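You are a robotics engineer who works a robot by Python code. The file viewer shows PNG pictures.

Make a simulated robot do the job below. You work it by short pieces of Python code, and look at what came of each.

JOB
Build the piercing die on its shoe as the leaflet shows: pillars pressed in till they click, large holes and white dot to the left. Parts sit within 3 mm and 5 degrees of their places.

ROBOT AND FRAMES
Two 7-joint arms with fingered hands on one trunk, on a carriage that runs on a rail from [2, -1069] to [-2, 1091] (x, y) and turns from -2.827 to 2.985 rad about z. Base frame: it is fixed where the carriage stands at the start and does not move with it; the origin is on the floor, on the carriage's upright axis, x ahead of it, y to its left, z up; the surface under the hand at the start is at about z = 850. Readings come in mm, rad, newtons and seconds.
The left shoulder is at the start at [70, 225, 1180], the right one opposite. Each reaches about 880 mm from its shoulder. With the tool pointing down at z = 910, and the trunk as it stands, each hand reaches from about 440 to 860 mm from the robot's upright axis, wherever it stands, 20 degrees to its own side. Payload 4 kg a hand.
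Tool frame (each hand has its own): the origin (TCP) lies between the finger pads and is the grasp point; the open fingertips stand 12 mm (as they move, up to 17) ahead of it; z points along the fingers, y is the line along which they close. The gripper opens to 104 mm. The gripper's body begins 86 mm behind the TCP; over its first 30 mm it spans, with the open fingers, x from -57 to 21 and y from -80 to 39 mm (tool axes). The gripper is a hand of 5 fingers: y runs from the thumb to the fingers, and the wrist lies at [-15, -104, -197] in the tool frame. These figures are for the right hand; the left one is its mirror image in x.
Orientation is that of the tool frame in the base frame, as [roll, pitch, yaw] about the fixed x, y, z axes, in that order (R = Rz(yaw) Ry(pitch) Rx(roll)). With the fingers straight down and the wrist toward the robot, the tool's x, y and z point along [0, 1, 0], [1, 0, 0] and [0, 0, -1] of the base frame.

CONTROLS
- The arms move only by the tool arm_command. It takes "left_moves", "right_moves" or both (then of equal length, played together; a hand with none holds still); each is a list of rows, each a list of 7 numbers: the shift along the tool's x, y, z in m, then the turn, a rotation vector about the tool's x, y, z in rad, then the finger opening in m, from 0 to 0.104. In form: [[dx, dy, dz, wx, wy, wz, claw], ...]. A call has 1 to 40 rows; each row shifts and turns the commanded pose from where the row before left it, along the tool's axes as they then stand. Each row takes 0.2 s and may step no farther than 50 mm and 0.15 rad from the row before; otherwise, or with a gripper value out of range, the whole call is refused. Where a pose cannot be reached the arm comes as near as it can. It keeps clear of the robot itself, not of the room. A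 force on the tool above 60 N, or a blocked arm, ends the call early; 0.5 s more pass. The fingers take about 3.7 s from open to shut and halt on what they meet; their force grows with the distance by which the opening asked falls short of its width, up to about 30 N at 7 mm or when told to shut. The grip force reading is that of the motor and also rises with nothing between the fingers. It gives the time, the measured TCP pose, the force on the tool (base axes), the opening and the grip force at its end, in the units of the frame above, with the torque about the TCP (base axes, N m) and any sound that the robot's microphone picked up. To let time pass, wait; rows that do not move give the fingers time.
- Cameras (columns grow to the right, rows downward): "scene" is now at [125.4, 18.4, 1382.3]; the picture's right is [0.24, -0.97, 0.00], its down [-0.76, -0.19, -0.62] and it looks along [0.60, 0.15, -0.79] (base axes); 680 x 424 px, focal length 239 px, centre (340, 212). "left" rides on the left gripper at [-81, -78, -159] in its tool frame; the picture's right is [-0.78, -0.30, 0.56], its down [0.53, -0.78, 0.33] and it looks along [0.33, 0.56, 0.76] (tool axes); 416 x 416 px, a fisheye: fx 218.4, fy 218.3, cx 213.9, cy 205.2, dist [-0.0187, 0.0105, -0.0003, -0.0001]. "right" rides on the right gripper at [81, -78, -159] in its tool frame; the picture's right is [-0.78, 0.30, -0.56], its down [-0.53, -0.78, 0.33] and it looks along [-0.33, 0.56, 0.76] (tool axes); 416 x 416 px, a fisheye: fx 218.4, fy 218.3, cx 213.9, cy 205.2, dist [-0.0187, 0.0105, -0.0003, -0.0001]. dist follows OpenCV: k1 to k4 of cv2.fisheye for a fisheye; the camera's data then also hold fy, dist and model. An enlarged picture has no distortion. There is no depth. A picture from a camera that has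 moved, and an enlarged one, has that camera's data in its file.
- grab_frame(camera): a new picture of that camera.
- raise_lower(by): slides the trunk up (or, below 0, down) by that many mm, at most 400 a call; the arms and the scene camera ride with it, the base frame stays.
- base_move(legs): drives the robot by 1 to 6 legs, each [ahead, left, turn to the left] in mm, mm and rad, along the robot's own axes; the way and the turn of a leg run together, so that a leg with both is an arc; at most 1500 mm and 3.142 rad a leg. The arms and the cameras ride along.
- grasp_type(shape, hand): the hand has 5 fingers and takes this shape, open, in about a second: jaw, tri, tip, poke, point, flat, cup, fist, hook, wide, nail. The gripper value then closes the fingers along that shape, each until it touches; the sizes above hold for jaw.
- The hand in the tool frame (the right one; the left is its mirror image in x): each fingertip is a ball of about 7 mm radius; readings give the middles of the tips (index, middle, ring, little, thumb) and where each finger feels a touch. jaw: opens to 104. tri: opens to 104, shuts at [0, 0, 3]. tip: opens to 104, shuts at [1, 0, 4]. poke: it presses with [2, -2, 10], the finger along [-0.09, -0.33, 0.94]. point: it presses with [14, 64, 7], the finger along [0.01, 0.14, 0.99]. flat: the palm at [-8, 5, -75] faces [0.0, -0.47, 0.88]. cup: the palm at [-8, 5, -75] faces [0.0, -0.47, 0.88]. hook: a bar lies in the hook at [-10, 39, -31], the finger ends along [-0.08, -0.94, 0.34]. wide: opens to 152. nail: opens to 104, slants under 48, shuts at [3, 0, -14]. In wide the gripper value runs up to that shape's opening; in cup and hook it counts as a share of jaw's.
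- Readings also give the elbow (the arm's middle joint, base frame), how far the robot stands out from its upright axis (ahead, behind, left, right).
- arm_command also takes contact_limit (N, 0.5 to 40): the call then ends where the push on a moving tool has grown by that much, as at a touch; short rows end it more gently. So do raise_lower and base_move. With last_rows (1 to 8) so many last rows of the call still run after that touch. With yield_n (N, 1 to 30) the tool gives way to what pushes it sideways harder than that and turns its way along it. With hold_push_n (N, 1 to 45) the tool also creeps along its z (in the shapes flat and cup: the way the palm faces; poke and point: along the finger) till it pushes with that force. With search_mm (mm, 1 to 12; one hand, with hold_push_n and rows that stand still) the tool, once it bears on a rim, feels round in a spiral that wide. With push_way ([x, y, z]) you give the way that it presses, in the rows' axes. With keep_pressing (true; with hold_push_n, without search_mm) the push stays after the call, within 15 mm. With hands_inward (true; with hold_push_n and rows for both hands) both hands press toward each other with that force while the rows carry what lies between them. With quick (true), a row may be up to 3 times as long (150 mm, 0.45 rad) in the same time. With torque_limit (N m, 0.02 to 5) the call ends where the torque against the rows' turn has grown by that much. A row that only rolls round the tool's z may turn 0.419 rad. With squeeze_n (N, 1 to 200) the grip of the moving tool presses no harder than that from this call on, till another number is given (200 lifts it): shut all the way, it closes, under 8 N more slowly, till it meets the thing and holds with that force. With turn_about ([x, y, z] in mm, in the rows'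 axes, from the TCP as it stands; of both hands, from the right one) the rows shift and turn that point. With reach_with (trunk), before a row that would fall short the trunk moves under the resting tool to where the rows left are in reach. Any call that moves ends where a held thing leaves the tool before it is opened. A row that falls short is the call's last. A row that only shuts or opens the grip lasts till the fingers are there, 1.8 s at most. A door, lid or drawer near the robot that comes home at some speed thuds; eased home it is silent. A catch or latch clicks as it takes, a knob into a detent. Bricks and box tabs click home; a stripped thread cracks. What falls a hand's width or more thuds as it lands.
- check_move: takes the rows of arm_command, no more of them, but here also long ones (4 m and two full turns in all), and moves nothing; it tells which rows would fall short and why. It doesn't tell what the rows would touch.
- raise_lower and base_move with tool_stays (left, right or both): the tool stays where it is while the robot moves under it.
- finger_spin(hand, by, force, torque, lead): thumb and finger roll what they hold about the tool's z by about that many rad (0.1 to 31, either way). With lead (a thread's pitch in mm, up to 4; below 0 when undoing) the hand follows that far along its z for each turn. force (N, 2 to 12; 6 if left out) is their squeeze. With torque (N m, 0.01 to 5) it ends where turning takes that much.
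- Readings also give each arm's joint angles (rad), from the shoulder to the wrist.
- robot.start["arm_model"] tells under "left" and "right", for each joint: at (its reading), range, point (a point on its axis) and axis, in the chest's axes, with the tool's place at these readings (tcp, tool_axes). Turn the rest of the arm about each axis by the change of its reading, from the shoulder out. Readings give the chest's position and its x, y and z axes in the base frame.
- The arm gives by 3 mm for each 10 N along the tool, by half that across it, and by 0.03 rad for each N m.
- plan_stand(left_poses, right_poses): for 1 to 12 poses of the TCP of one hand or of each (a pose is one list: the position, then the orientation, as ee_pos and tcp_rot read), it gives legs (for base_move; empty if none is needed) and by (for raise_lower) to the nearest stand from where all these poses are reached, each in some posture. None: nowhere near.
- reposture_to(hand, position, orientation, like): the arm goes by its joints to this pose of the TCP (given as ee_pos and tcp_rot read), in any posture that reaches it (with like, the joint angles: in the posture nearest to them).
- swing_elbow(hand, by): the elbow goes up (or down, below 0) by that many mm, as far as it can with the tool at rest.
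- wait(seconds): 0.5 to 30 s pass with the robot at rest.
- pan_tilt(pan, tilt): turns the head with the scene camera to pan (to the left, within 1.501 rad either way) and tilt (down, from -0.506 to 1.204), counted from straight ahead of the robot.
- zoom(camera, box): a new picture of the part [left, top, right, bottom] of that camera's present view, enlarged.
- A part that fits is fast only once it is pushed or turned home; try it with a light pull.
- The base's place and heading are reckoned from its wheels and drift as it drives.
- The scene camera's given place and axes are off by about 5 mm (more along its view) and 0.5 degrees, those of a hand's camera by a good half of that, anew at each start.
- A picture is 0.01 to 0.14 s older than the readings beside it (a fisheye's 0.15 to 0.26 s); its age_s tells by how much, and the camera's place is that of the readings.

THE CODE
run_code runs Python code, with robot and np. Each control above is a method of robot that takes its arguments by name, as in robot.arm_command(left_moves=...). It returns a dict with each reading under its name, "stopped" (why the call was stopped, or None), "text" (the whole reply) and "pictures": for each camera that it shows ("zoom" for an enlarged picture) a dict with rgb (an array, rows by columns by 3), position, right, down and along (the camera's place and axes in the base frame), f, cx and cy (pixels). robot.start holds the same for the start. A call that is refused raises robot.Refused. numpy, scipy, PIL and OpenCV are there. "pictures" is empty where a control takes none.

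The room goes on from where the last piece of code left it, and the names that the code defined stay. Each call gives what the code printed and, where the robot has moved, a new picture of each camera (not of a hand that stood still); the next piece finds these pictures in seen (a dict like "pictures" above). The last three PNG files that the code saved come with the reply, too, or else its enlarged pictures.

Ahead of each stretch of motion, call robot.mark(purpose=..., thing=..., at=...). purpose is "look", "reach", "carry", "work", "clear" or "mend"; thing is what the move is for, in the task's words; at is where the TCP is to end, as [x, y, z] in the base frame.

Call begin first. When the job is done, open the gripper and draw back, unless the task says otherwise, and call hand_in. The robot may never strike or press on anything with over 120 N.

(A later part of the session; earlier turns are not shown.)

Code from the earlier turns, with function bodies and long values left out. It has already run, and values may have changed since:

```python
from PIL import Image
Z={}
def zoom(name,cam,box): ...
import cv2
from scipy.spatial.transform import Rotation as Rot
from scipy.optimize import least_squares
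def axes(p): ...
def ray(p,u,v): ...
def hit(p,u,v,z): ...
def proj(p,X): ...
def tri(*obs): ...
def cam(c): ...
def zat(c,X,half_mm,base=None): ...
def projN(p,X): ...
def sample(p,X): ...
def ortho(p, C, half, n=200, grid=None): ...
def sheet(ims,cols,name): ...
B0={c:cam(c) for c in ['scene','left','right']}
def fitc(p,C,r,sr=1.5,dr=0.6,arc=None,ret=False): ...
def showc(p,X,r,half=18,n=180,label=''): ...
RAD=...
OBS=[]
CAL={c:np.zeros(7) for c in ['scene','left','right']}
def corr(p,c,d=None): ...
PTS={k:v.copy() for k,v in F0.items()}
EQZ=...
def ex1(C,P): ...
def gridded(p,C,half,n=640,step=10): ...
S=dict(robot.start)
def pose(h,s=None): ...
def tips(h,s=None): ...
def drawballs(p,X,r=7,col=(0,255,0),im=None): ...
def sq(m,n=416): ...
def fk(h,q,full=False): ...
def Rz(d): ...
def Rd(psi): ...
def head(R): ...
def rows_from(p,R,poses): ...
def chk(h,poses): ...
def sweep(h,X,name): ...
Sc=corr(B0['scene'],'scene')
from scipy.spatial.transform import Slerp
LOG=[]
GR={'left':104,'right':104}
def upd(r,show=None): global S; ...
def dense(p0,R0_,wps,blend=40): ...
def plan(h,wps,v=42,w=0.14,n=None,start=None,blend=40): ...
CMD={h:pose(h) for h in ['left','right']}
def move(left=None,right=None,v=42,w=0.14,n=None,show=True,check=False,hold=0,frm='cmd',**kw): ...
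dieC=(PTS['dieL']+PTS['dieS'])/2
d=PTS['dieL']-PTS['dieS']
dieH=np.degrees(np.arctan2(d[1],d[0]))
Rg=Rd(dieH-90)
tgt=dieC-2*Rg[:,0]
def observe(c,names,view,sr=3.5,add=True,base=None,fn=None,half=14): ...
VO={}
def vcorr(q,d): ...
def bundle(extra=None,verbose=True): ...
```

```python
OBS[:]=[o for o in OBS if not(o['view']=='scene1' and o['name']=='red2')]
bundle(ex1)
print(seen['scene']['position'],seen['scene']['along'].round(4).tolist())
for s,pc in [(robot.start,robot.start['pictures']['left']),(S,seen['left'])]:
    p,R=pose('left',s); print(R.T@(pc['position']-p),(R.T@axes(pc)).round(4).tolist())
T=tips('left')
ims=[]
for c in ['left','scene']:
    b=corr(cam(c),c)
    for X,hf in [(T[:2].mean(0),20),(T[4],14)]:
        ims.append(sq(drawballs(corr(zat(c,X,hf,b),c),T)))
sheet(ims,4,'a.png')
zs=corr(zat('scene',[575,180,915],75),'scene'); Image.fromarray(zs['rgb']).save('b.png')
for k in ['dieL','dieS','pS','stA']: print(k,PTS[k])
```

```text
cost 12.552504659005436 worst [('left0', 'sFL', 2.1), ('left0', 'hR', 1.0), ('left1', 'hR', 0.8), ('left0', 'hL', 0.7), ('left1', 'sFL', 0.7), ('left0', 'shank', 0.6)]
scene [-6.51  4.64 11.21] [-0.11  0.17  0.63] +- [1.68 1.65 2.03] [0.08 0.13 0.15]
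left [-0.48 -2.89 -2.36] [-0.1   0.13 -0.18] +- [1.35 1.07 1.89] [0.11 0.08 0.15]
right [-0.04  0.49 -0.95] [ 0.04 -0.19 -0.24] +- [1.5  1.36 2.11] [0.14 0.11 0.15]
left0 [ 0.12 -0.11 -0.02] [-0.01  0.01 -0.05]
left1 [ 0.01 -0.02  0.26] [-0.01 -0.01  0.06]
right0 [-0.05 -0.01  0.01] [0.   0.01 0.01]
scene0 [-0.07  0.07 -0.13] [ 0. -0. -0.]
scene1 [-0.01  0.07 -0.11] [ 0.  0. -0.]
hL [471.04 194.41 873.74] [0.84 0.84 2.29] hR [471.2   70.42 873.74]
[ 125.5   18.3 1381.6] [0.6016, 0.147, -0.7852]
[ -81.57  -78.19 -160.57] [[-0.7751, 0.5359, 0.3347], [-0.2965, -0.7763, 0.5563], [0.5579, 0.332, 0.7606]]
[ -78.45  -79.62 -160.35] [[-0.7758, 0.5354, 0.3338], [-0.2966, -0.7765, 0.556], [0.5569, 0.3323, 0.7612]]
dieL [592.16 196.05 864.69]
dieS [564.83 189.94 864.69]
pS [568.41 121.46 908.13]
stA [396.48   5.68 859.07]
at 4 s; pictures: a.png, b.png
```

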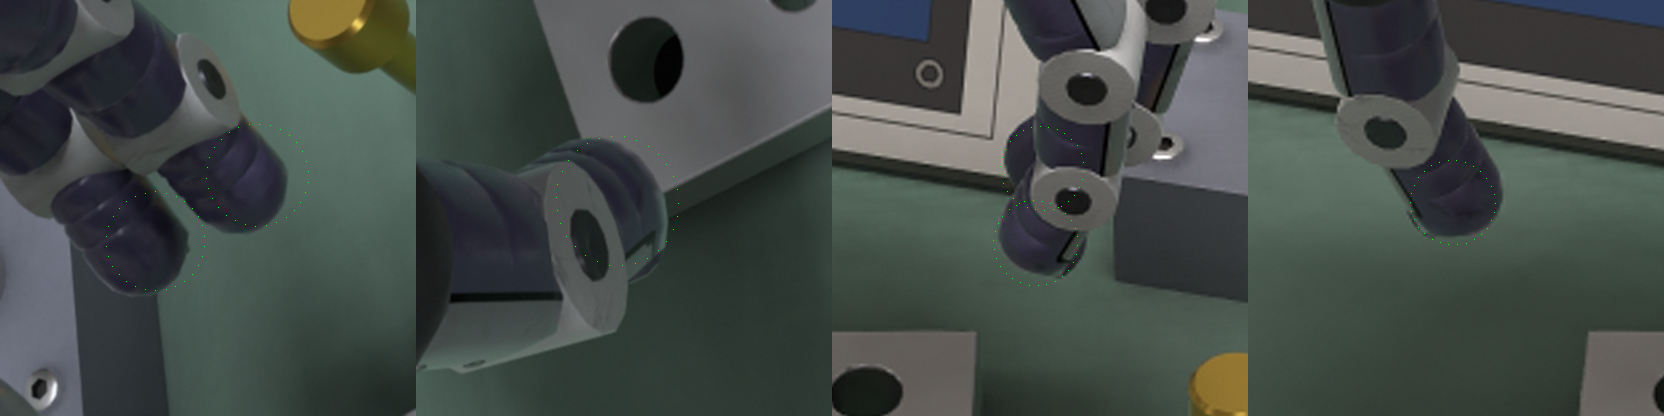

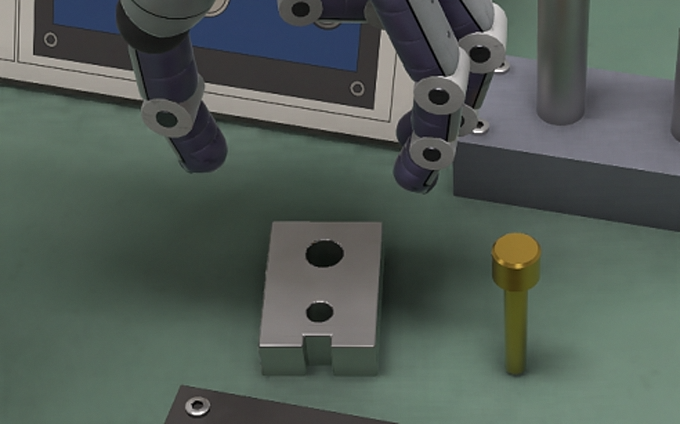

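```python
CT={'left':np.array([-81,-78.3,-159.3]),'right':np.array([81,-78.3,-159.3])}
def orth(M): U,_,Vt=np.linalg.svd(M); return U@Vt
CR={'left':orth(np.array([[-0.7756,0.5352,0.3345],[-0.2961,-0.7767,0.556],[0.5574,0.3322,0.7609]]))}
CR['right']=orth(np.array([[-0.7756,-0.5352,-0.3345],[0.2961,-0.7767,0.556],[-0.5574,0.3322,0.7609]]))
HIST=[]
def tpose(h,pc=None):
    pc=pc or cam(h); R=axes(pc)@CR[h].T; p=pc['position']-R@CT[h]
    if not HIST or HIST[-1][:2]!=(h,S['time_s']): HIST.append((h,S['time_s'],R.T@(pose(h)[0]-p)))
    return p,R
def ttips(h,pr=None):
    p,R=pr or tpose(h); return p+np.array(S[h+'_fingertips'])@R.T
pr=tpose('left'); print(pr[0],head(pr[1]),pr[1][:,2].round(4).tolist(), CMD['left'][0])
T=ttips('left',pr)
ims=[]
for c in ['left','scene']:
    b=corr(cam(c),c)
    for X,hf in [(T[:2].mean(0),20),(T[4],14)]:
        ims.append(sq(drawballs(corr(zat(c,X,hf,b),c),T)))
sheet(ims,4,'a.png')
print('punch in tool',pr[1].T@(PTS['pS']-pr[0]))
print(robot.check_move(left_moves=[[0,0,0,0,0,0,0.054]])['text'],T.round(1), CMD['left'][0]+np.array(S['left_fingertips'])@CMD['left'][1].T)
```

```text
[577.77 193.61 932.19] -77.36668668251413 [0.0, 0.0019, -1.0] [576.61 192.38 930.  ]
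punch in tool [-24.92  68.4   23.93]
every row is in reach
left fingertips at the last pose, as now bent (base frame): [[576.0, 157.0, 928.0], [593.0, 161.0, 928.0], [600.0, 204.0, 987.0], [610.0, 207.0, 994.0], [569.0, 226.0, 929.0]] [[576.3 158.7 928.3]
 [594.4 162.3 927.9]
 [600.1 206.8 987.5]
 [610.6 209.7 994.6]
 [569.9 227.4 929. ]] [[575.11 157.51 926.2 ]
 [593.27 161.07 925.8 ]
 [598.93 205.7  985.3 ]
 [609.46 208.57 992.4 ]
 [568.71 226.17 926.7 ]]
at 4 s; pictures: scene, a.png
```

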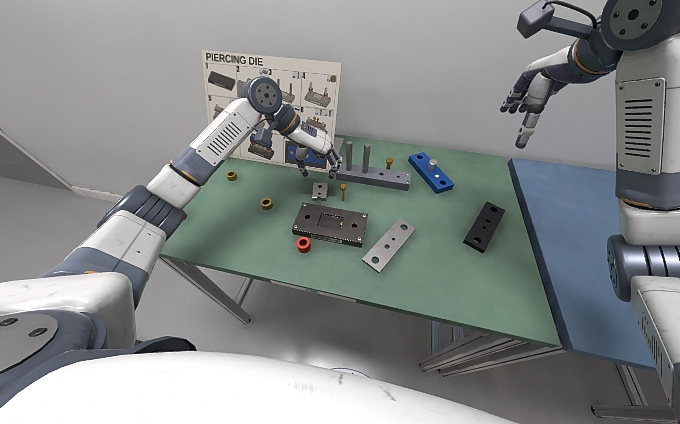

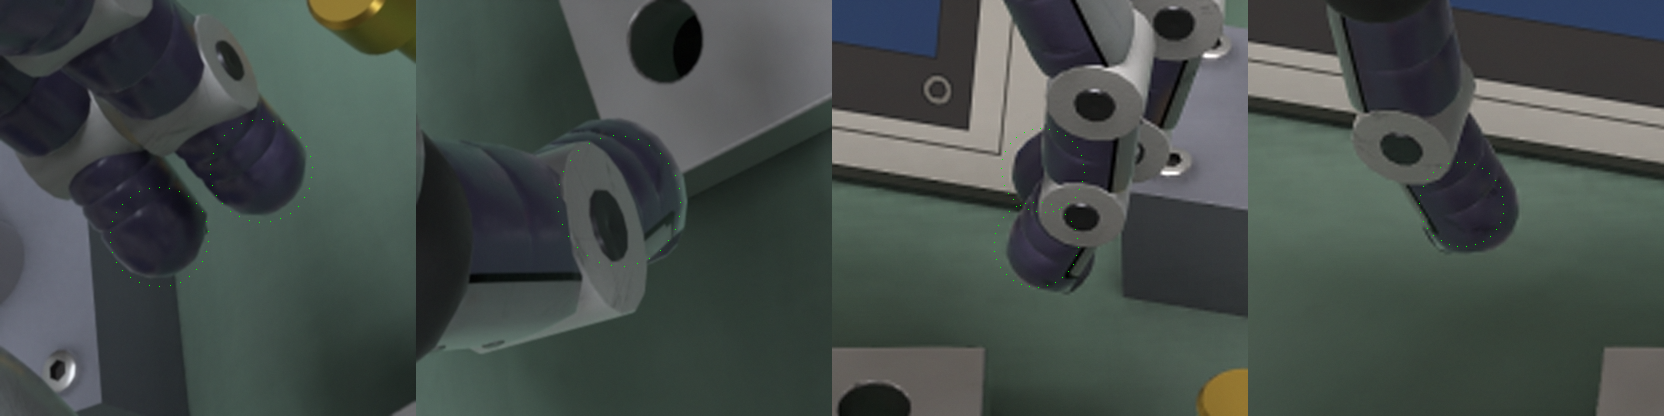

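```python
PRI={}
def addtip(name,X,obs,s=1.0):
    PTS[name]=X.copy(); PRI[name]=(X.copy(),s)
    for c,view,b,(dx,dy) in obs:
        bc=corr(b,c); uv=proj(bc,X+dx*bc['right']+dy*bc['down'])
        OBS.append(dict(cam=c,view=view,name=name,p={a:v for a,v in b.items() if a!='rgb'},uv=uv,s=0.4))
bl=cam('left'); bs=cam('scene')
addtip('t1i',T[0],[('left','left1',bl,(0.1,-0.2)),('scene','scene1',bs,(1.7,1.2))])
addtip('t1t',T[4],[('left','left1',bl,(0,0)),('scene','scene1',bs,(1.7,0.3))])
def ex2(C,P):
    r=ex1(C,P)
    for n,(X,s) in PRI.items(): r+=list((P[n]-X)/s)
    return r
bundle(ex2)
for k in ['t1i','t1t']: print(k,PTS[k]-PRI[k][0])
for k in ['dieL','dieS','pS','stA']: print(k,PTS[k])
# heights of the parts from their bottom edges
def height(pic,top,bot,ztop):
    X=hit(pic,*top,ztop); f=lambda z: proj(pic,[X[0],X[1],z[0]])-np.array(bot)
    s=least_squares(f,[850.]); return X.round(1),round(s.x[0],2),s.fun.round(1)
print('die',height(corr(Z['die'],'scene'),(143,289),(147,328),PTS['dieL'][2]))
print('shoe',height(corr(Z['shoe'],'scene'),(585,347),(580,386),PTS['hL'][2]))
print('pocket',height(corr(Z['shoe'],'scene'),(447,154),(445.5,163),PTS['hL'][2]))
print('strip',height(corr(Z['strip'],'scene'),(280,404),(279,417),PTS['stA'][2]))
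print('black',height(corr(Z['black'],'scene'),(186,315),(169,337),PTS['bkA'][2]))
print('blue',height(corr(Z['blue'],'scene'),(412,360),(394,401),PTS['blA'][2]))
```

```text
cost 15.433454752559413 worst [('left0', 'sFL', 2.1), ('scene1', 't1t', 1.0), ('left0', 'hR', 1.0), ('left1', 't1t', 0.9), ('left1', 'hR', 0.7), ('left0', 'hL', 0.7)]
scene [-6.99  3.94  9.37] [-0.11  0.15  0.62] +- [1.64 1.12 1.16] [0.08 0.12 0.15]
left [-1.21 -3.02 -4.21] [-0.11  0.12 -0.18] +- [0.79 0.79 0.99] [0.11 0.08 0.14]
right [ 0.32  0.17 -2.84] [ 0.05 -0.2  -0.25] +- [1.12 1.17 1.33] [0.13 0.11 0.15]
left0 [0.07 0.41 0.04] [-0.    0.01 -0.05]
left1 [-0.47 -0.17  0.31] [-0.01  0.    0.06]
right0 [-0.04 -0.    0.11] [0.   0.01 0.01]
scene0 [-0.06  0.08 -0.13] [ 0.   -0.   -0.01]
scene1 [-0.01  0.07 -0.08] [ 0.    0.01 -0.  ]
hL [470.29 194.95 875.67] [0.63 0.63 0.86] hR [470.47  70.96 875.67]
t1i [ 0.32 -0.75 -0.21]
t1t [ 0.72 -0.05 -0.09]
dieL [591.39 196.61 866.65]
dieS [564.07 190.5  866.65]
pS [567.67 122.02 910.07]
stA [395.77   6.21 861.  ]
die (array([544.6, 206. , 866.6]), np.float64(851.63), array([ 1.6, -0.2]))
shoe (array([426.4,  43.1, 875.7]), np.float64(850.93), array([-0.2, -0. ]))
pocket (array([491.3, 102.3, 875.7]), np.float64(870.48), array([1.4, 0. ]))
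strip (array([368.2,  -7.3, 861. ]), np.float64(851.54), array([-2.6, -0.8]))
black (array([ 498.4, -200.3,  865.1]), np.float64(851.17), array([0.1, 0. ]))
blue (array([ 651.1, -138.5,  872.7]), np.float64(852.43), array([-0.7, -0.3]))
at 4 s; pictures: none, as the robot has not moved
```

```python
def move(left=None,right=None,v=42,w=0.14,n=None,show=True,check=False,hold=0,start=None,blend=40,**kw):
    W={h:x for h,x in (('left',left),('right',right)) if x is not None}
    st={h:(start[h] if start and h in start else tpose(h)) for h in W}
    m=max([len(plan(h,W[h],v,w,n,st[h],blend)) for h in W])
    PL={h:plan(h,W[h],v,w,m,st[h],blend) for h in W}
    for h in W: PL[h]+=[PL[h][-1]]*hold
    rows={h+'_moves':rows_from(*st[h],PL[h]) for h in W}
    if check:
        r=robot.check_move(**rows); print(m,'rows:',[l for l in r['text'].split('\n') if 'fingertips' not in l]); return PL
    r=robot.arm_command(**rows,**kw)
    upd(r,show and (list(W)[0] if len(W)==1 else 'all'))
    for h in W:
        GR[h]=PL[h][-1][2]
        p,R=tpose(h,r['pictures'].get(h)); print(h,'rows',m,'at',p,'off aim',p-PL[h][-1][0],np.degrees(Rot.from_matrix(R@PL[h][-1][1].T).as_rotvec()),'stopped',r['stopped'])
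    return r
def grip(h,g,n=1,**kw):
    r=upd(robot.arm_command(**{h+'_moves':[[0,0,0,0,0,0,g/1000]]*n},**kw),h); GR[h]=g
    p,R=tpose(h,r['pictures'].get(h)); print('at',p,round(head(R),2)); return r
dieC=(PTS['dieL']+PTS['dieS'])/2; d=PTS['dieL']-PTS['dieS']; dieH=np.degrees(np.arctan2(d[1],d[0]))
Rg=Rd(dieH-90); tgt=np.array([dieC[0],dieC[1],865.3])
robot.mark(purpose='reach',thing='die block',at=tgt.tolist())
r=move(left=[(tgt,Rg,54)],v=22)
zs=corr(zat('scene',[575,180,880],60),'scene'); Image.fromarray(zs['rgb']).save('b.png')
if not r['stopped'] and np.linalg.norm(S['left_ft_force'])<3:
    r=grip('left',0,squeeze_n=18)
    zs=corr(zat('scene',[575,180,880],60),'scene'); Image.fromarray(zs['rgb']).save('c.png')
```

```text
time_s: 5.5
left_ee_pos: [576.3, 191.5, 863.4]
left_tcp_rot: [-3.14, -0.001, 0.221]
left_ft_force: [0.1, 0.7, 0.3]
left_wrist_torque: [-0.02, 0.0, 0.0]
left_grip_width: 53.2
left_gripper_force: 0.1
left_shape: tri
left_fingertips: [[-9.1, 33.7, 3.8], [9.4, 34.2, 4.2], [24.7, -8.1, -55.3], [35.6, -8.6, -62.4], [-0.3, -34.7, 3.3]]
left_joint angles: [0.805, 0.658, -0.686, 1.468, 1.429, -1.384, -0.873]
left_elbow: [280.6, 424.6, 996.6]
left joints allow a turn about the tool's z of: [2.269, -2.269]
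chest position: [-0.5, 0.5, 1178.4]
left rows 6 at [576.96 192.52 864.97] off aim [-0.77 -1.04 -0.33] [0.07 0.03 0.21] stopped None
time_s: 7.3
left_ee_pos: [576.3, 191.6, 863.4]
left_tcp_rot: [-3.14, -0.001, 0.223]
left_ft_force: [-0.4, -0.4, -0.6]
left_mean force: [0.07, -0.31, 0.3]
left_wrist_torque: [0.01, 0.0, 0.0]
left_grip_width: 35.6
left_gripper_force: 18.0
left_shape: tri
left_fingertips: [[-8.0, 23.5, 4.1], [8.3, 23.3, 2.6], [24.9, -7.3, -61.3], [36.4, -7.4, -67.1], [0.5, -25.2, 2.8]]
left_touch: [[-6.9, 20.3, 3.6], [9.2, 20.9, 2.2], -, -, [-0.1, -20.1, 2.6]]
left_joint angles: [0.805, 0.658, -0.686, 1.468, 1.431, -1.384, -0.873]
left_elbow: [280.6, 424.6, 996.6]
left joints allow a turn about the tool's z of: [2.269, -2.269]
chest position: [-0.5, 0.6, 1178.4]
at [576.98 192.62 864.89] -77.16
at 7 s; pictures: scene, left, b.png, c.png
```

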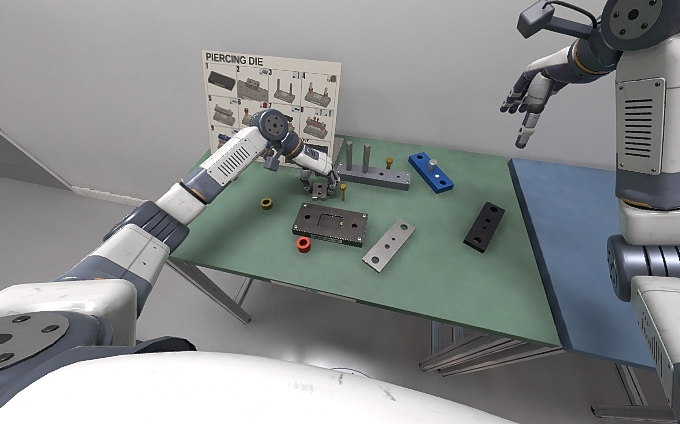

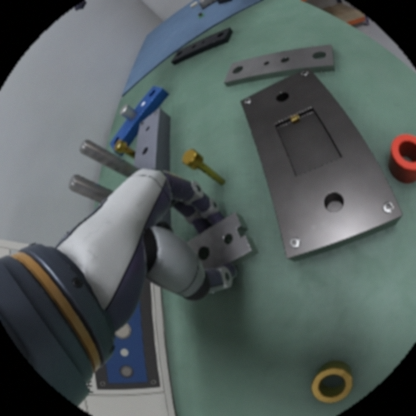

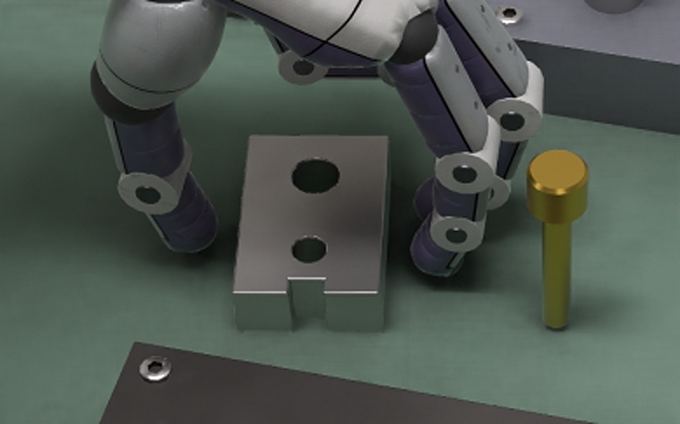

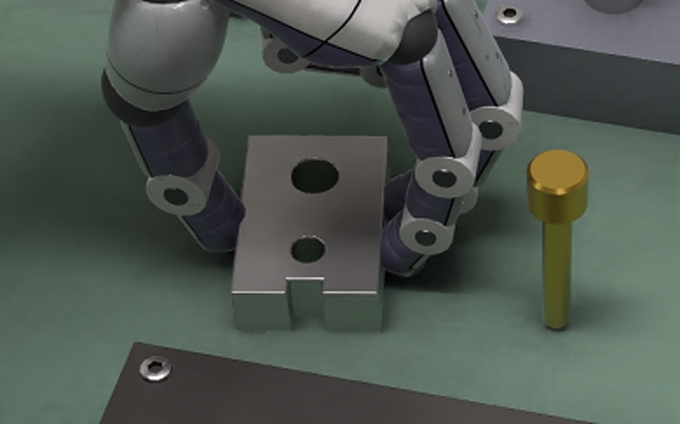

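```python
shC=(PTS['hL']+PTS['hR'])/2; d=PTS['hL']-PTS['hR']; shH=np.degrees(np.arctan2(d[1],d[0])); print(shC,shH)
p,R=tpose('left')
Lw=[(p+[0,0,75],R,0,30),([shC[0],shC[1],940],Rd(0),0,35),([shC[0],shC[1],898],Rd(0),0)]
Rw=[([PTS['p2'][0],PTS['p2'][1],1030],Rd(40),36)]
move(left=Lw,right=Rw,check=True)
robot.mark(purpose='carry',thing='die block',at=[shC[0],shC[1],886])
upd(robot.grasp_type(shape='tri',hand='right'))
r=move(left=Lw,right=Rw,v=35)
```

```text
[470.38 132.95 875.67] 90.08135884742266
15 rows: ['every row is in reach']
time_s: 11.8
left_ee_pos: [469.7, 132.6, 898.2]
left_tcp_rot: [3.14, 0.001, 1.566]
left_ft_force: [0.6, 0.0, -3.3]
left_wrist_torque: [0.02, 0.01, -0.01]
left_grip_width: 34.4
left_gripper_force: 18.0
left_shape: tri
left_fingertips: [[-9.5, 24.6, 4.2], [9.1, 24.2, 2.8], [25.8, -4.3, -65.4], [36.7, -6.2, -70.6], [-1.3, -26.3, 3.0]]
left_touch: [[-9.0, 20.2, 3.6], [8.6, 19.9, 4.2], -, -, [-0.3, -20.2, 2.5]]
left_joint angles: [0.63, 0.632, -0.827, 2.265, 0.405, -1.744, 1.007]
left_elbow: [247.4, 413.4, 961.2]
right_ee_pos: [669.8, 77.2, 1029.5]
right_tcp_rot: [3.14, 0.003, 2.269]
right_ft_force: [-0.1, -0.4, 0.0]
right_wrist_torque: [-0.02, -0.02, -0.04]
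right_grip_width: 35.4
right_gripper_force: 0.0
right_shape: tri
right_fingertips: [[9.2, 24.8, 3.7], [-8.6, 25.3, 3.3], [-25.9, -7.1, -54.9], [-36.0, -7.9, -62.5], [0.1, -25.2, 2.5]]
right_joint angles: [1.274, 0.012, -0.859, 1.148, 0.84, -1.396, 0.155]
right_elbow: [401.7, -214.3, 1091.7]
left joints allow a turn about the tool's z of: [4.189, -0.349]
right joints allow a turn about the tool's z of: [1.396, -0.873]
trunk travel left (down, up): [-675.0, 265.0]
robot x, y, heading: [-1.3, -3.7, -0.001]
stands out: [728.0, 228.0, 1311.0, 1289.0]
chest position: [-0.2, 0.2, 1180.4]
chest axes: [[1.0, -0.0001, -0.0004], [0.0001, 1.0, 0.0001], [0.0004, -0.0001, 1.0]]
head pan, tilt: [0.239, 0.902]
left rows 16 at [470.33 133.28 898.7 ] off aim [-0.05  0.32  0.7 ] [ 0.04 -0.03 -0.24] stopped None
right rows 16 at [ 670.14   77.29 1028.75] off aim [-0.1  -0.94 -1.25] [-0.12 -0.06  0.08] stopped None
at 12 s; pictures: scene, right, left
```

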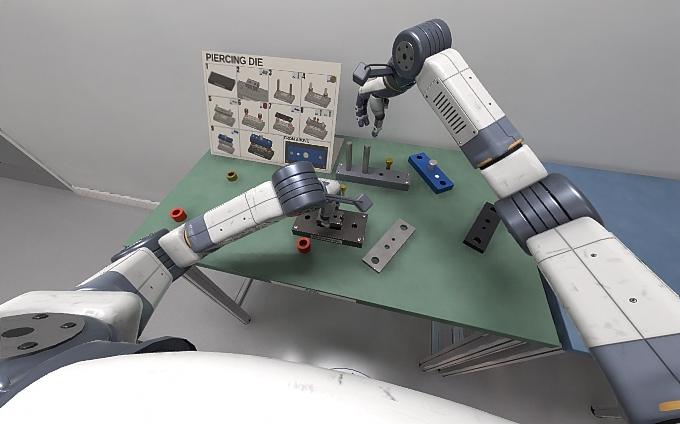

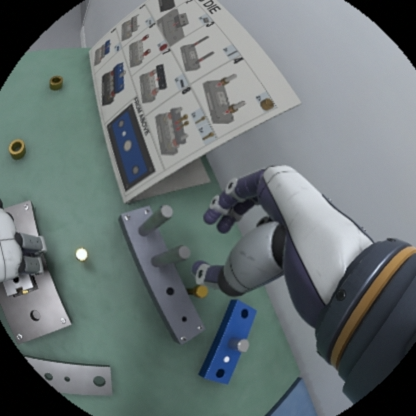

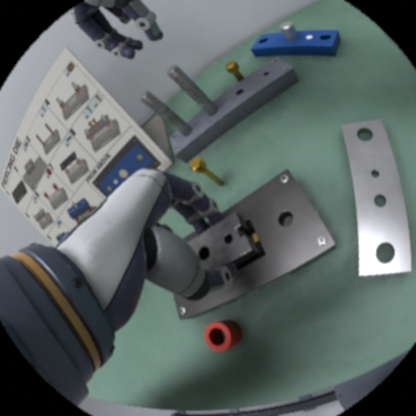

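```python
observe('left',['sFL','sFR','sBR','hR','pS','stA','stB','red1'],'left2',fn='a.png')
observe('right',['sBR','sBL','hR','pS','p1','p2','stB','rFR','rBR','rFL','dot','shank','br1','br2','blA','blB'],'right2',fn='b.png')
observe('scene',['sFL','sFR','sBR','hR','dot','p2','bkA','stA','red2','br2'],'scene2')
bundle(ex2)
def vz(c,X,half,view=None):
    b=corr(cam(c),c); z=corr(zat(c,X,half,b),c)
    return vcorr(z,VO[view]) if view else z
V={c:vz(c,[470,122,890],42,c+'2') for c in ['left','right','scene']}
sheet([cv2.resize(sq(V[c]['rgb']),(624,624),interpolation=cv2.INTER_CUBIC) for c in V],3,'c.png')
```

```text
left sFL [-0.59 -2.41]; left sFR [-0.74 -0.89]; left sBR [-1.56 -0.89]; left hR [-1.24 -1.11]; left pS [-2.48 -1.78]; left stA [-0.36 -0.42]; left stB [-1.58  0.26]; left red1 [-0.33 -2.05]; 
right sBR [ 1.64 -1.3 ]; right sBL [ 1.14 -2.32]; right hR [ 1.87 -1.58]; right pS [ 1.07 -1.22]; right p1 [ 0.28 -0.52]; right p2 [ 0.67 -0.23]; right stB [ 2.19 -1.28]; right rFR [ 1.73 -0.57]; right rBR [ 1.67 -0.44]; right rFL [ 0.5  -1.13]; right dot [ 2.24 -0.53]; right shank [ 2.05 -0.24]; right br1 [ 0.76 -3.62]; right br2 [-0.75 -3.88]; right blA [ 2.37 -0.68]; right blB [ 1.92 -0.19]; 
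scene sFL [ 0.21 -0.02]; scene sFR [ 0.11 -0.07]; scene sBR [ 0.11 -0.09]; scene hR [ 0.09 -0.11]; scene dot [ 0.29 -0.13]; scene p2 [ 0.19 -0.04]; scene bkA [ 0.24 -0.13]; scene stA [ 0.13 -0.09]; scene red2 [0.09 0.11]; scene br2 [0.09 0.07]; 
cost 30.69748901306824 worst [('left0', 'sFL', 2.4), ('right2', 'br1', 1.9), ('right2', 'br2', 1.3), ('left0', 'br1', 1.1), ('scene1', 't1t', 1.1), ('left0', 'hR', 1.0)]
scene [-6.59  4.1   9.59] [-0.09  0.13  0.58] +- [1.29 0.98 1.05] [0.07 0.1  0.12]
left [-1.76 -3.19 -4.26] [-0.11  0.11 -0.24] +- [0.73 0.69 0.92] [0.1  0.07 0.12]
right [ 0.57  0.08 -3.26] [ 0.07 -0.24 -0.09] +- [0.87 0.8  1.04] [0.11 0.09 0.12]
left0 [ 0.01  0.12 -0.46] [-0.    0.03 -0.06]
left1 [-0.62 -0.03 -0.27] [-0.   -0.02  0.05]
left2 [0.25 0.41 1.37] [-0.02 -0.02  0.02]
right0 [ 0.12 -0.41 -0.55] [-0.09  0.    0.15]
right2 [-0.38  0.19  0.72] [ 0.07  0.06 -0.12]
scene0 [-0.05  0.03 -0.08] [ 0. -0. -0.]
scene1 [ 0.    0.04 -0.07] [ 0.  0. -0.]
scene2 [-0.02  0.07 -0.07] [ 0.  0. -0.]
hL [470.54 194.8  875.48] [0.57 0.53 0.86] hR [470.8   70.78 875.47]
at 12 s; pictures: a.png, b.png, c.png
```

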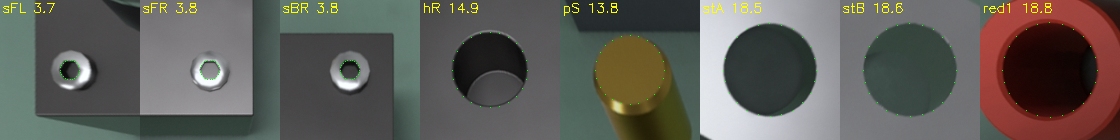

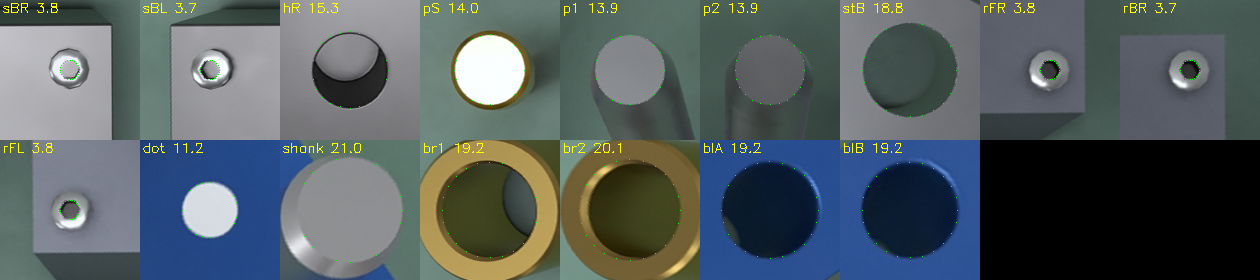

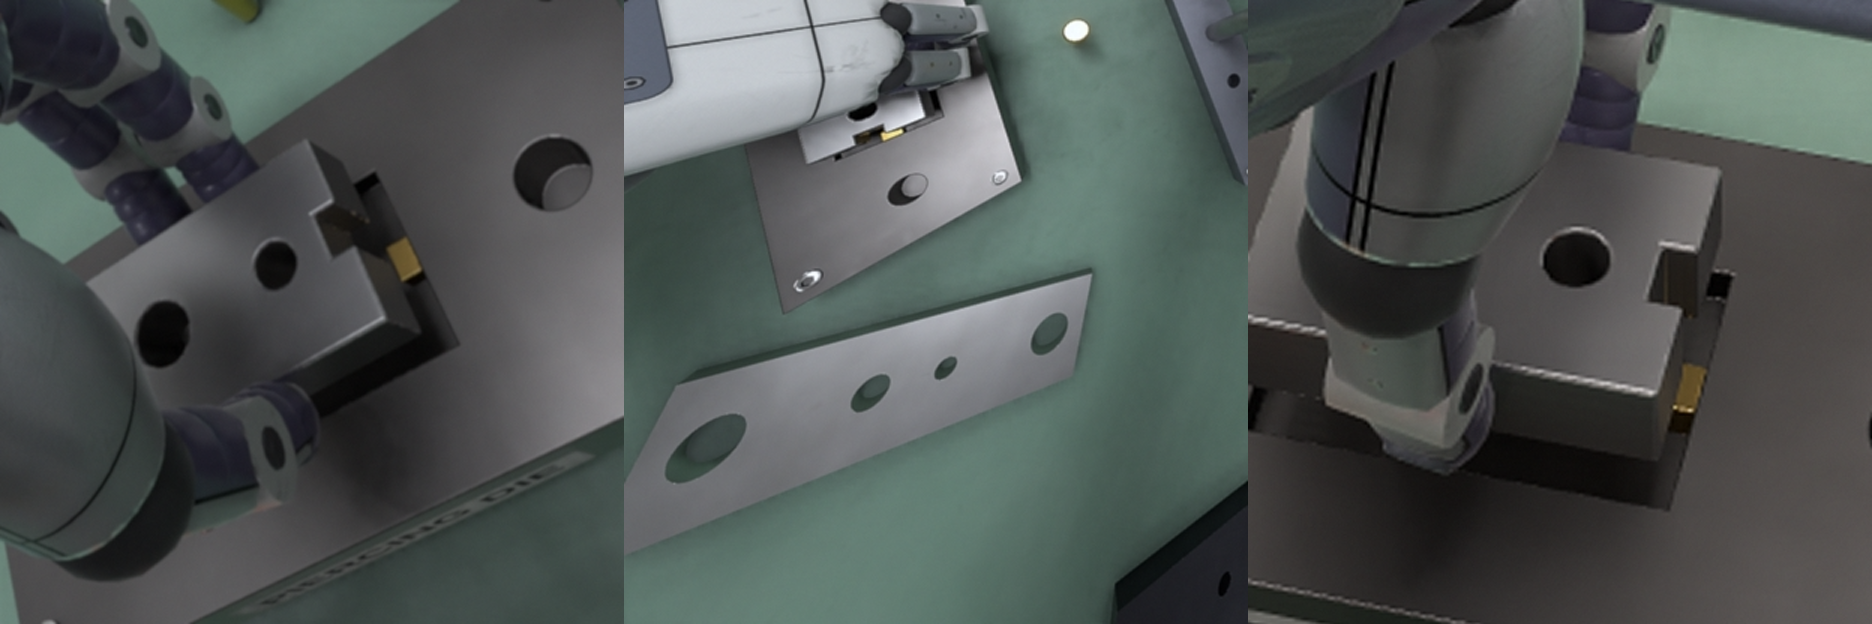

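```python
def sp(i,u,v,k=1.5,cams=('left','right','scene'),VV=None):
    VV=VV or V; c=cams[i]; p=VV[c]; h,w=p['rgb'].shape[:2]
    return (p,(u-i*416*k)/k+(w-416)//2,v/k+(h-416)//2)
a=tri(sp(0,307,140),sp(1,926,122),sp(2,1722,169)); b=tri(sp(0,386,318),sp(1,807,164),sp(2,1658,393)); print('die far',a,'near',b)
print('pocket far',tri(sp(0,376,171),sp(1,944,117),sp(2,1735,273)),'near',tri(sp(0,460,345),sp(1,835,161),sp(2,1671,511)))
for k,X in [('dieS',[470.5,119,900]),('dieL',[470.5,147,900])]:
    print(k,[fitc(V[c],np.array(X),RAD[k],sr=3) for c in (['left','scene'] if k=='dieS' else ['left'])])
print('near edge',hit(*sp(2,1250,318),900),hit(*sp(2,1658,393),900),'far edge',hit(*sp(0,92,286),900),hit(*sp(0,307,140),900))
print(HIST)
```

```text
die far (array([489.92, 103.37, 902.67]), array([1.18, 1.34, 0.78])) near (array([451.37, 104.47, 901.95]), array([0.59, 0.58, 0.87]))
pocket far (array([491.43, 102.05, 875.65]), array([0.36, 0.15, 0.29])) near (array([449.98, 102.04, 875.55]), array([0.13, 0.26, 0.25]))
dieS [(array([472.39, 121.46, 900.  ]), np.float64(4.5375)), (array([471.29, 119.88, 900.  ]), np.float64(4.579166666666667))]
dieL [(array([472.3 , 149.98, 900.  ]), np.float64(6.5375))]
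near edge [451.84 160.43 900.  ] [452.16 104.01 900.  ] far edge [490.7  163.55 900.  ] [492.18 105.43 900.  ]
[('left', 4.0, array([-2.42,  1.31,  0.99])), ('left', 5.5, array([-0.87,  0.85,  1.57])), ('left', 7.3, array([-0.89,  0.84,  1.49])), ('right', 7.3, array([-2.24,  0.94, -0.84])), ('left', 8.2, array([-0.88,  0.82,  1.49])), ('right', 8.2, array([-2.19,  0.97, -0.73])), ('left', 11.8, array([-0.68, -0.63,  0.5 ])), ('right', 11.8, array([ 0.15, -0.32, -0.75]))]
at 12 s; pictures: none, as the robot has not moved
```

```python
r=upd(robot.wait(seconds=0.5),'all')
print(tpose('left')[0],tpose('right')[0])
observe('left',['sFL','sFR','sBR','hR','pS','stA','stB','red1'],'left3')
observe('right',['sBR','sBL','hR','pS','p1','p2','stB','rFR','rBR','rFL','dot','shank','blA','blB'],'right3')
observe('scene',['sFL','sFR','sBR','hR','dot','p2','stA'],'scene3')
```

```text
time_s: 12.3
left_ee_pos: [469.7, 132.9, 898.5]
left_tcp_rot: [3.14, 0.001, 1.566]
left_ft_force: [0.1, -0.2, -3.0]
left_mean force: [-0.34, 0.3, -3.01]
left_wrist_torque: [-0.02, 0.01, 0.02]
left_grip_width: 34.4
left_gripper_force: 18.3
left_shape: tri
left_fingertips: [[-9.5, 24.6, 4.2], [9.1, 24.2, 2.8], [25.8, -4.3, -65.4], [36.7, -6.2, -70.6], [-1.3, -26.3, 3.0]]
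left_touch: [[-8.6, 20.1, 3.7], [8.8, 19.2, 3.6], -, -, [-0.7, -20.0, 3.1]]
left_joint angles: [0.63, 0.632, -0.827, 2.265, 0.407, -1.744, 1.007]
left_elbow: [247.4, 413.4, 961.2]
right_ee_pos: [669.6, 77.3, 1029.9]
right_tcp_rot: [3.139, 0.003, 2.269]
right_ft_force: [-0.1, -0.2, 0.2]
right_mean force: [-0.14, -0.03, 0.22]
right_wrist_torque: [-0.02, -0.01, 0.0]
right_grip_width: 35.4
right_gripper_force: 0.1
right_shape: tri
right_fingertips: [[9.2, 24.8, 3.7], [-8.6, 25.3, 3.3], [-25.9, -7.1, -54.9], [-36.0, -7.9, -62.5], [0.1, -25.2, 2.5]]
right_joint angles: [1.274, 0.012, -0.859, 1.15, 0.838, -1.396, 0.157]
right_elbow: [401.7, -214.3, 1091.7]
trunk travel left (down, up): [-675.0, 265.0]
robot x, y, heading: [-1.3, -3.7, -0.001]
stands out: [728.0, 228.0, 1311.0, 1289.0]
chest position: [-0.3, 0.4, 1180.4]
chest axes: [[1.0, 0.0, -0.0003], [0.0, 1.0, 0.0], [0.0003, 0.0, 1.0]]
head pan, tilt: [0.239, 0.902]
[470.27 133.53 898.99] [ 670.01   77.49 1029.17]
left sFL [0.08 0.82]; left sFR [ 0.27 -0.09]; left sBR [0.7 0. ]; left hR [0.35 0.07]; left pS [1.25 0.63]; left stA [ 0.13 -0.38]; left stB [ 0.76 -0.53]; left red1 [-0.13  0.57]; 
right sBR [-0.59  0.29]; right sBL [-0.11  0.65]; right hR [-0.52  0.46]; right pS [-0.21  0.06]; right p1 [-0.04 -0.52]; right p2 [-0.23 -0.52]; right stB [-0.87  0.35]; right rFR [-1.01 -0.02]; right rBR [-1.07 -0.13]; right rFL [-0.15 -0.17]; right dot [-1.48  0.17]; right shank [-1.54  0.  ]; right blA [-1.48  0.27]; right blB [-1.54 -0.23]; 
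scene sFL [0.17 0.04]; scene sFR [0.13 0.  ]; scene sBR [0.15 0.  ]; scene hR [0.13 0.  ]; scene dot [0.21 0.  ]; scene p2 [0.19 0.  ]; scene stA [0.15 0.  ];
at 12 s; pictures: scene, 271_zoom.png, 272_zoom.png, 273_zoom.png
```

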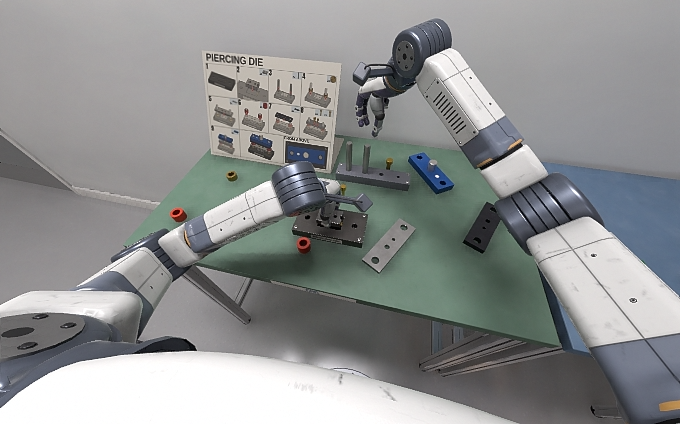

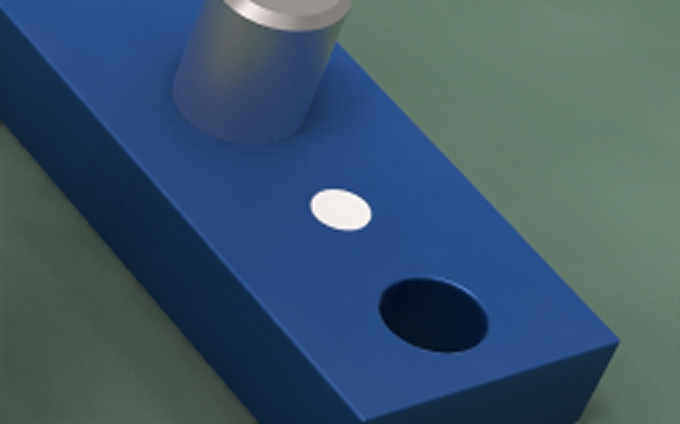

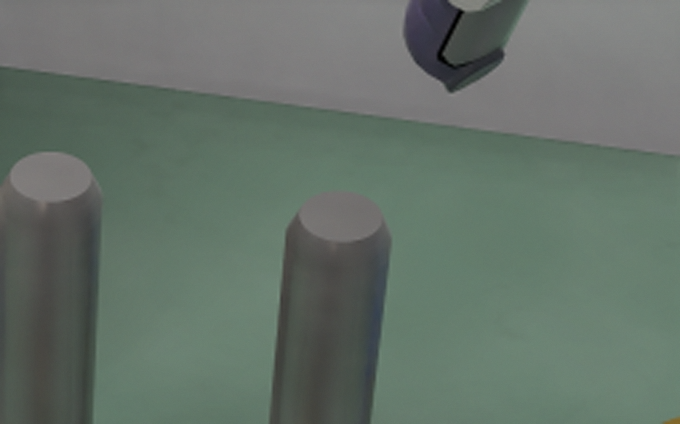

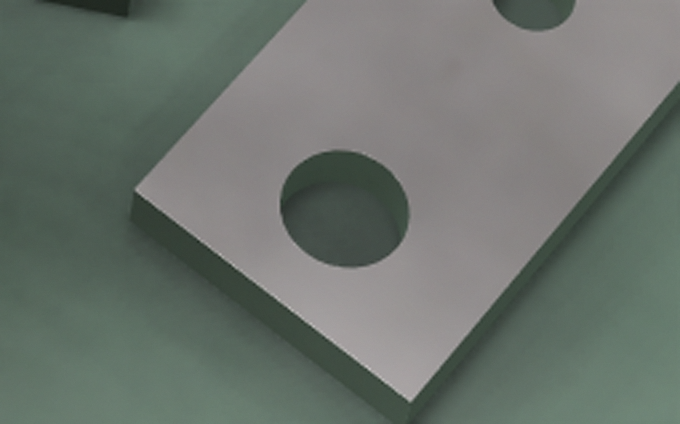

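```python
LOOSE={'left1','left2','right2'}
for o in OBS:
    if o['name'].startswith('t1') and o['cam']=='left': o['view']='left1c'
def bundle(extra=None,verbose=True):
    names=sorted(set(o['name'] for o in OBS)); cams=['scene','left','right']; views=sorted(set(o['view'] for o in OBS))
    ni=np.array([names.index(o['name']) for o in OBS]); ci=np.array([cams.index(o['cam']) for o in OBS]); vi=np.array([views.index(o['view']) for o in OBS])
    A=np.array([axes(o['p']) for o in OBS]); O=np.array([o['p']['position'] for o in OBS]); D=np.array([axes(o['p']).T@ray(o['p'],*o['uv'])[1] for o in OBS]); sg=np.array([o.get('s',0.15) for o in OBS])
    nv=len(views); vs=np.array([[.4,.4,.4,.001,.001,.001]]*nv)*np.array([[15 if v in LOOSE else 1] for v in views])
    def un(x): return x[:18].reshape(3,6),x[18:18+6*nv].reshape(-1,6),x[18+6*nv:].reshape(-1,3)
    def res(x):
        C,V,P=un(x)
        oo=O+np.einsum('nij,nj->ni',A,C[ci,:3])+V[vi,:3]
        d=Rot.from_rotvec(V[vi,3:]).apply(np.einsum('nij,nj->ni',A,Rot.from_rotvec(C[ci,3:]).apply(D)))
        r=list((np.cross(d,P[ni]-oo)/sg[:,None]).ravel())
        for i,k in enumerate([1,.6,.6]): r+=list(C[i]/np.array([4,4,7,0.008,0.008,0.008])/k)
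        r+=list((V/vs).ravel())
        Pd=dict(zip(names,P))
        for g in EQZ:
            for n in g[1:]: r.append((Pd[n][2]-Pd[g[0]][2])/0.1)
        if extra: r+=extra(C,Pd)
        return np.array(r)
    x0=np.concatenate([CAL[c][:6] for c in cams]+[VO.get(v,np.zeros(6)) for v in views]+[PTS[n] for n in names])
    s=least_squares(res,x0,x_scale='jac',loss='soft_l1',f_scale=2)
    C,V,P=un(s.x); Cs,Vs,Ps=un(np.sqrt(np.diag(np.linalg.inv(s.jac.T@s.jac))))
    e=np.linalg.norm(s.fun[:3*len(OBS)].reshape(-1,3),axis=1)
    print('cost',s.cost,'worst',[(OBS[i]['view'],OBS[i]['name'],round(float(e[i]),1)) for i in np.argsort(-e)[:6]])
    for i,c in enumerate(cams): print(c,C[i,:3],np.degrees(C[i,3:]),'+-',Cs[i,:3],np.degrees(Cs[i,3:])); CAL[c]=np.append(C[i],0)
    for i,v in enumerate(views):
        VO[v]=V[i]
        if verbose: print(v,V[i,:3],np.degrees(V[i,3:]))
    for i,n in enumerate(names): PTS[n]=P[i].copy()
    print('hL',PTS['hL'],Ps[names.index('hL')],'hR',PTS['hR'])
bundle(ex2)
V={c:vz(c,[470,122,890],42,c+'3') for c in ['left','right','scene']}
sheet([cv2.resize(sq(V[c]['rgb']),(624,624),interpolation=cv2.INTER_CUBIC) for c in V],3,'c.png')
def tric(views,X,r,sr=3,dr=0.4,arcs=None):
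    X=np.array(X,float)
    for it in range(2):
        o=[]
        for i,p in enumerate(views):
            Xf,rf=fitc(p,X,r,sr=sr,dr=dr,arc=arcs[i] if arcs else None); o.append((p,*proj(p,Xf)))
        X,e=tri(*o); sr=1.2
    return X,e,rf
ds=tric([V['left'],V['scene']],[470.5,119,900],4.6); print(ds, fitc(V['left'],np.array([470.5,147,ds[0][2]]),6.6,sr=3))
```

```text
cost 19.337940646019305 worst [('left0', 'sFL', 2.3), ('right2', 'br1', 1.5), ('right2', 'br2', 1.3), ('left0', 'hR', 0.9), ('left1', 'hR', 0.9), ('left0', 'br1', 0.9)]
scene [-6.89  3.77 11.08] [-0.12  0.14  0.59] +- [1.05 0.88 1.35] [0.07 0.09 0.1 ]
left [-1.53 -3.15 -2.01] [-0.12  0.2  -0.16] +- [0.65 0.6  1.3 ] [0.1  0.08 0.1 ]
right [-0.03 -0.85 -1.44] [ 0.05 -0.22 -0.32] +- [0.73 0.65 1.3 ] [0.09 0.08 0.1 ]
left0 [0.14 0.09 0.27] [ 0.01 -0.    0.01]
left1 [-0.58  1.38  0.48] [-0.09 -0.05  0.13]
left1c [-0.2  -0.03 -0.12] [ 0.    0.02 -0.01]
left2 [-0.04  0.54  2.29] [-0.06 -0.08  0.08]
left3 [-0.07  0.09 -0.09] [-0.  0.  0.]
right0 [ 0.05  0.   -0.06] [ 0.02  0.01 -0.01]
right2 [-0.14 -0.62  1.07] [ 0.23  0.16 -0.3 ]
right3 [-0.04 -0.01  0.07] [-0.01 -0.02  0.02]
scene0 [ 0.    0.   -0.01] [ 0. -0. -0.]
scene1 [ 0.02  0.01 -0.02] [ 0.  0. -0.]
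scene2 [-0.    0.04 -0.03] [ 0. -0. -0.]
scene3 [-0.04 -0.    0.01] [-0.  0. -0.]
hL [471.36 195.21 874.44] [0.8  0.5  1.22] hR [471.59  71.21 874.43]
(array([471.4 , 120.38, 900.14]), array([0.01, 0.01]), np.float64(4.5375)) (array([471.32, 148.33, 900.14]), np.float64(6.3999999999999995))
at 12 s; pictures: c.png
```

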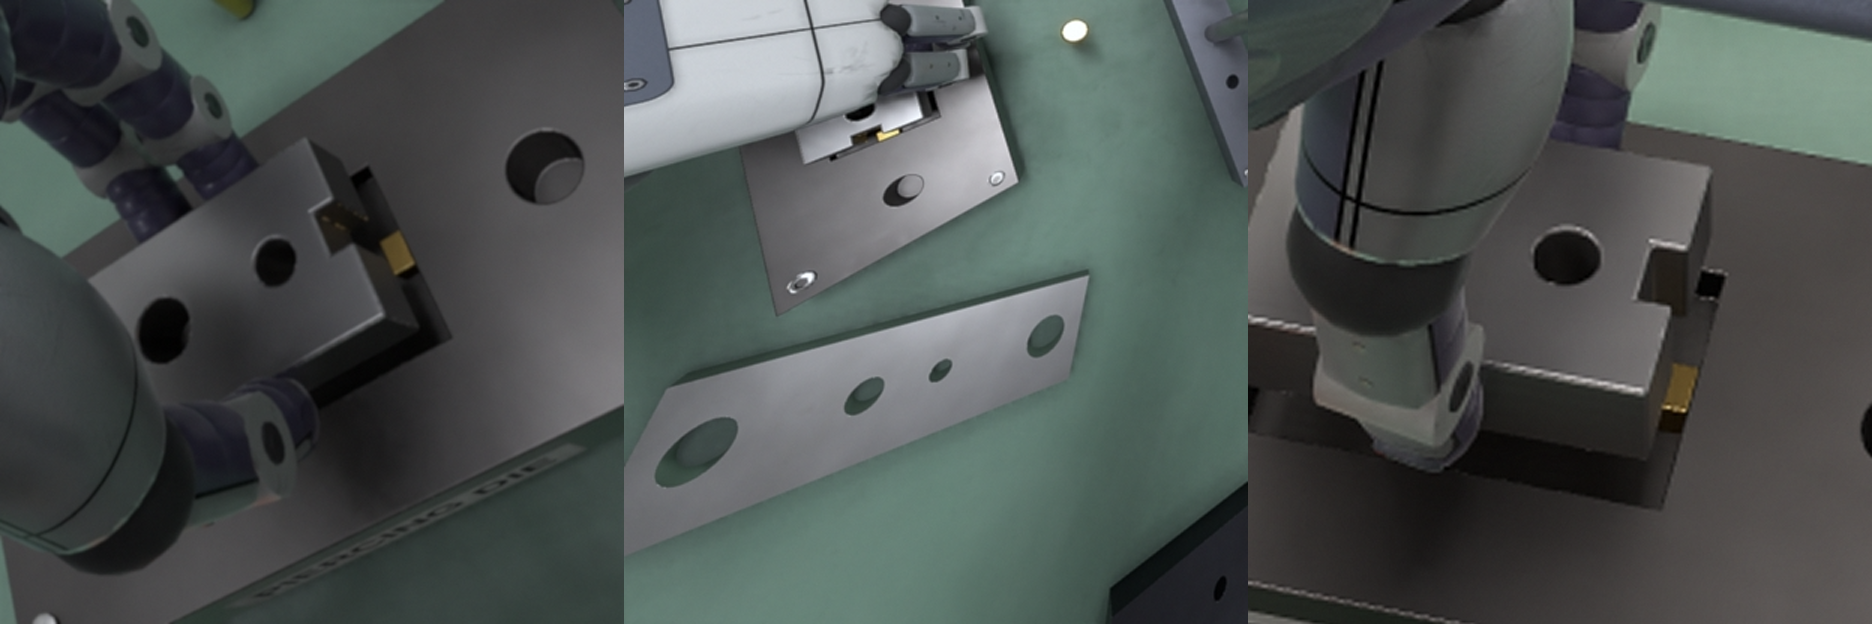

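```python
p,R=tpose('left'); dl=np.array([0.1,-1.15,0])
robot.mark(purpose='carry',thing='die block',at=(p+dl+[0,0,-15]).tolist())
r=move(left=[(p+dl+[0,0,-5],R,0,2),(p+dl+[0,0,-15.5],R,0)],v=4,contact_limit=6,hold=2)
V={c:vz(c,[470,122,884],42) for c in ['left','scene']}
sheet([cv2.resize(sq(V[c]['rgb']),(624,624),interpolation=cv2.INTER_CUBIC) for c in V],2,'c.png')
ds=tric([V['left'],V['scene']],[471.5,119.2,886],4.6); print(ds, fitc(V['left'],np.array([471.5,147,ds[0][2]]),6.6,sr=3))
```

```text
time_s: 14.1
left_ee_pos: [470.4, 130.9, 886.8]
left_tcp_rot: [3.14, 0.001, 1.566]
left_ft_force: [0.9, 0.3, -3.1]
left_wrist_torque: [-0.01, 0.02, 0.0]
left_grip_width: 34.2
left_gripper_force: 18.3
left_shape: tri
left_fingertips: [[-9.5, 24.6, 4.2], [9.1, 24.2, 2.8], [25.8, -4.3, -65.4], [36.7, -6.2, -70.6], [-1.3, -26.3, 3.0]]
left_touch: [[-9.1, 19.8, 3.5], [8.3, 19.0, 3.5], -, -, [-1.4, -20.5, 3.0]]
left_joint angles: [0.609, 0.632, -0.841, 2.251, 0.379, -1.714, 1.009]
left_elbow: [242.2, 413.2, 955.3]
left joints allow a turn about the tool's z of: [4.189, -0.349]
chest position: [-0.5, 0.5, 1180.3]
stopped in row 7 (left hand): the force on the tool changed by as much as was asked; the commanded pose now lies on the row's line, as far along as the tool got
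left rows 7 at [470.32 131.05 887.03] off aim [-0.05 -1.33  3.53] [-0.13 -0.01  0.06] stopped stopped in row 7 (left hand): the force on the tool changed by as much as was asked; the commanded pose now lies on the row's line, as far along as the tool got
(array([472.7 , 118.98, 886.11]), array([0.35, 0.35]), np.float64(4.579166666666667)) (array([472.23, 146.96, 886.11]), np.float64(6.4208333333333325))
at 14 s; pictures: scene, left, c.png
```

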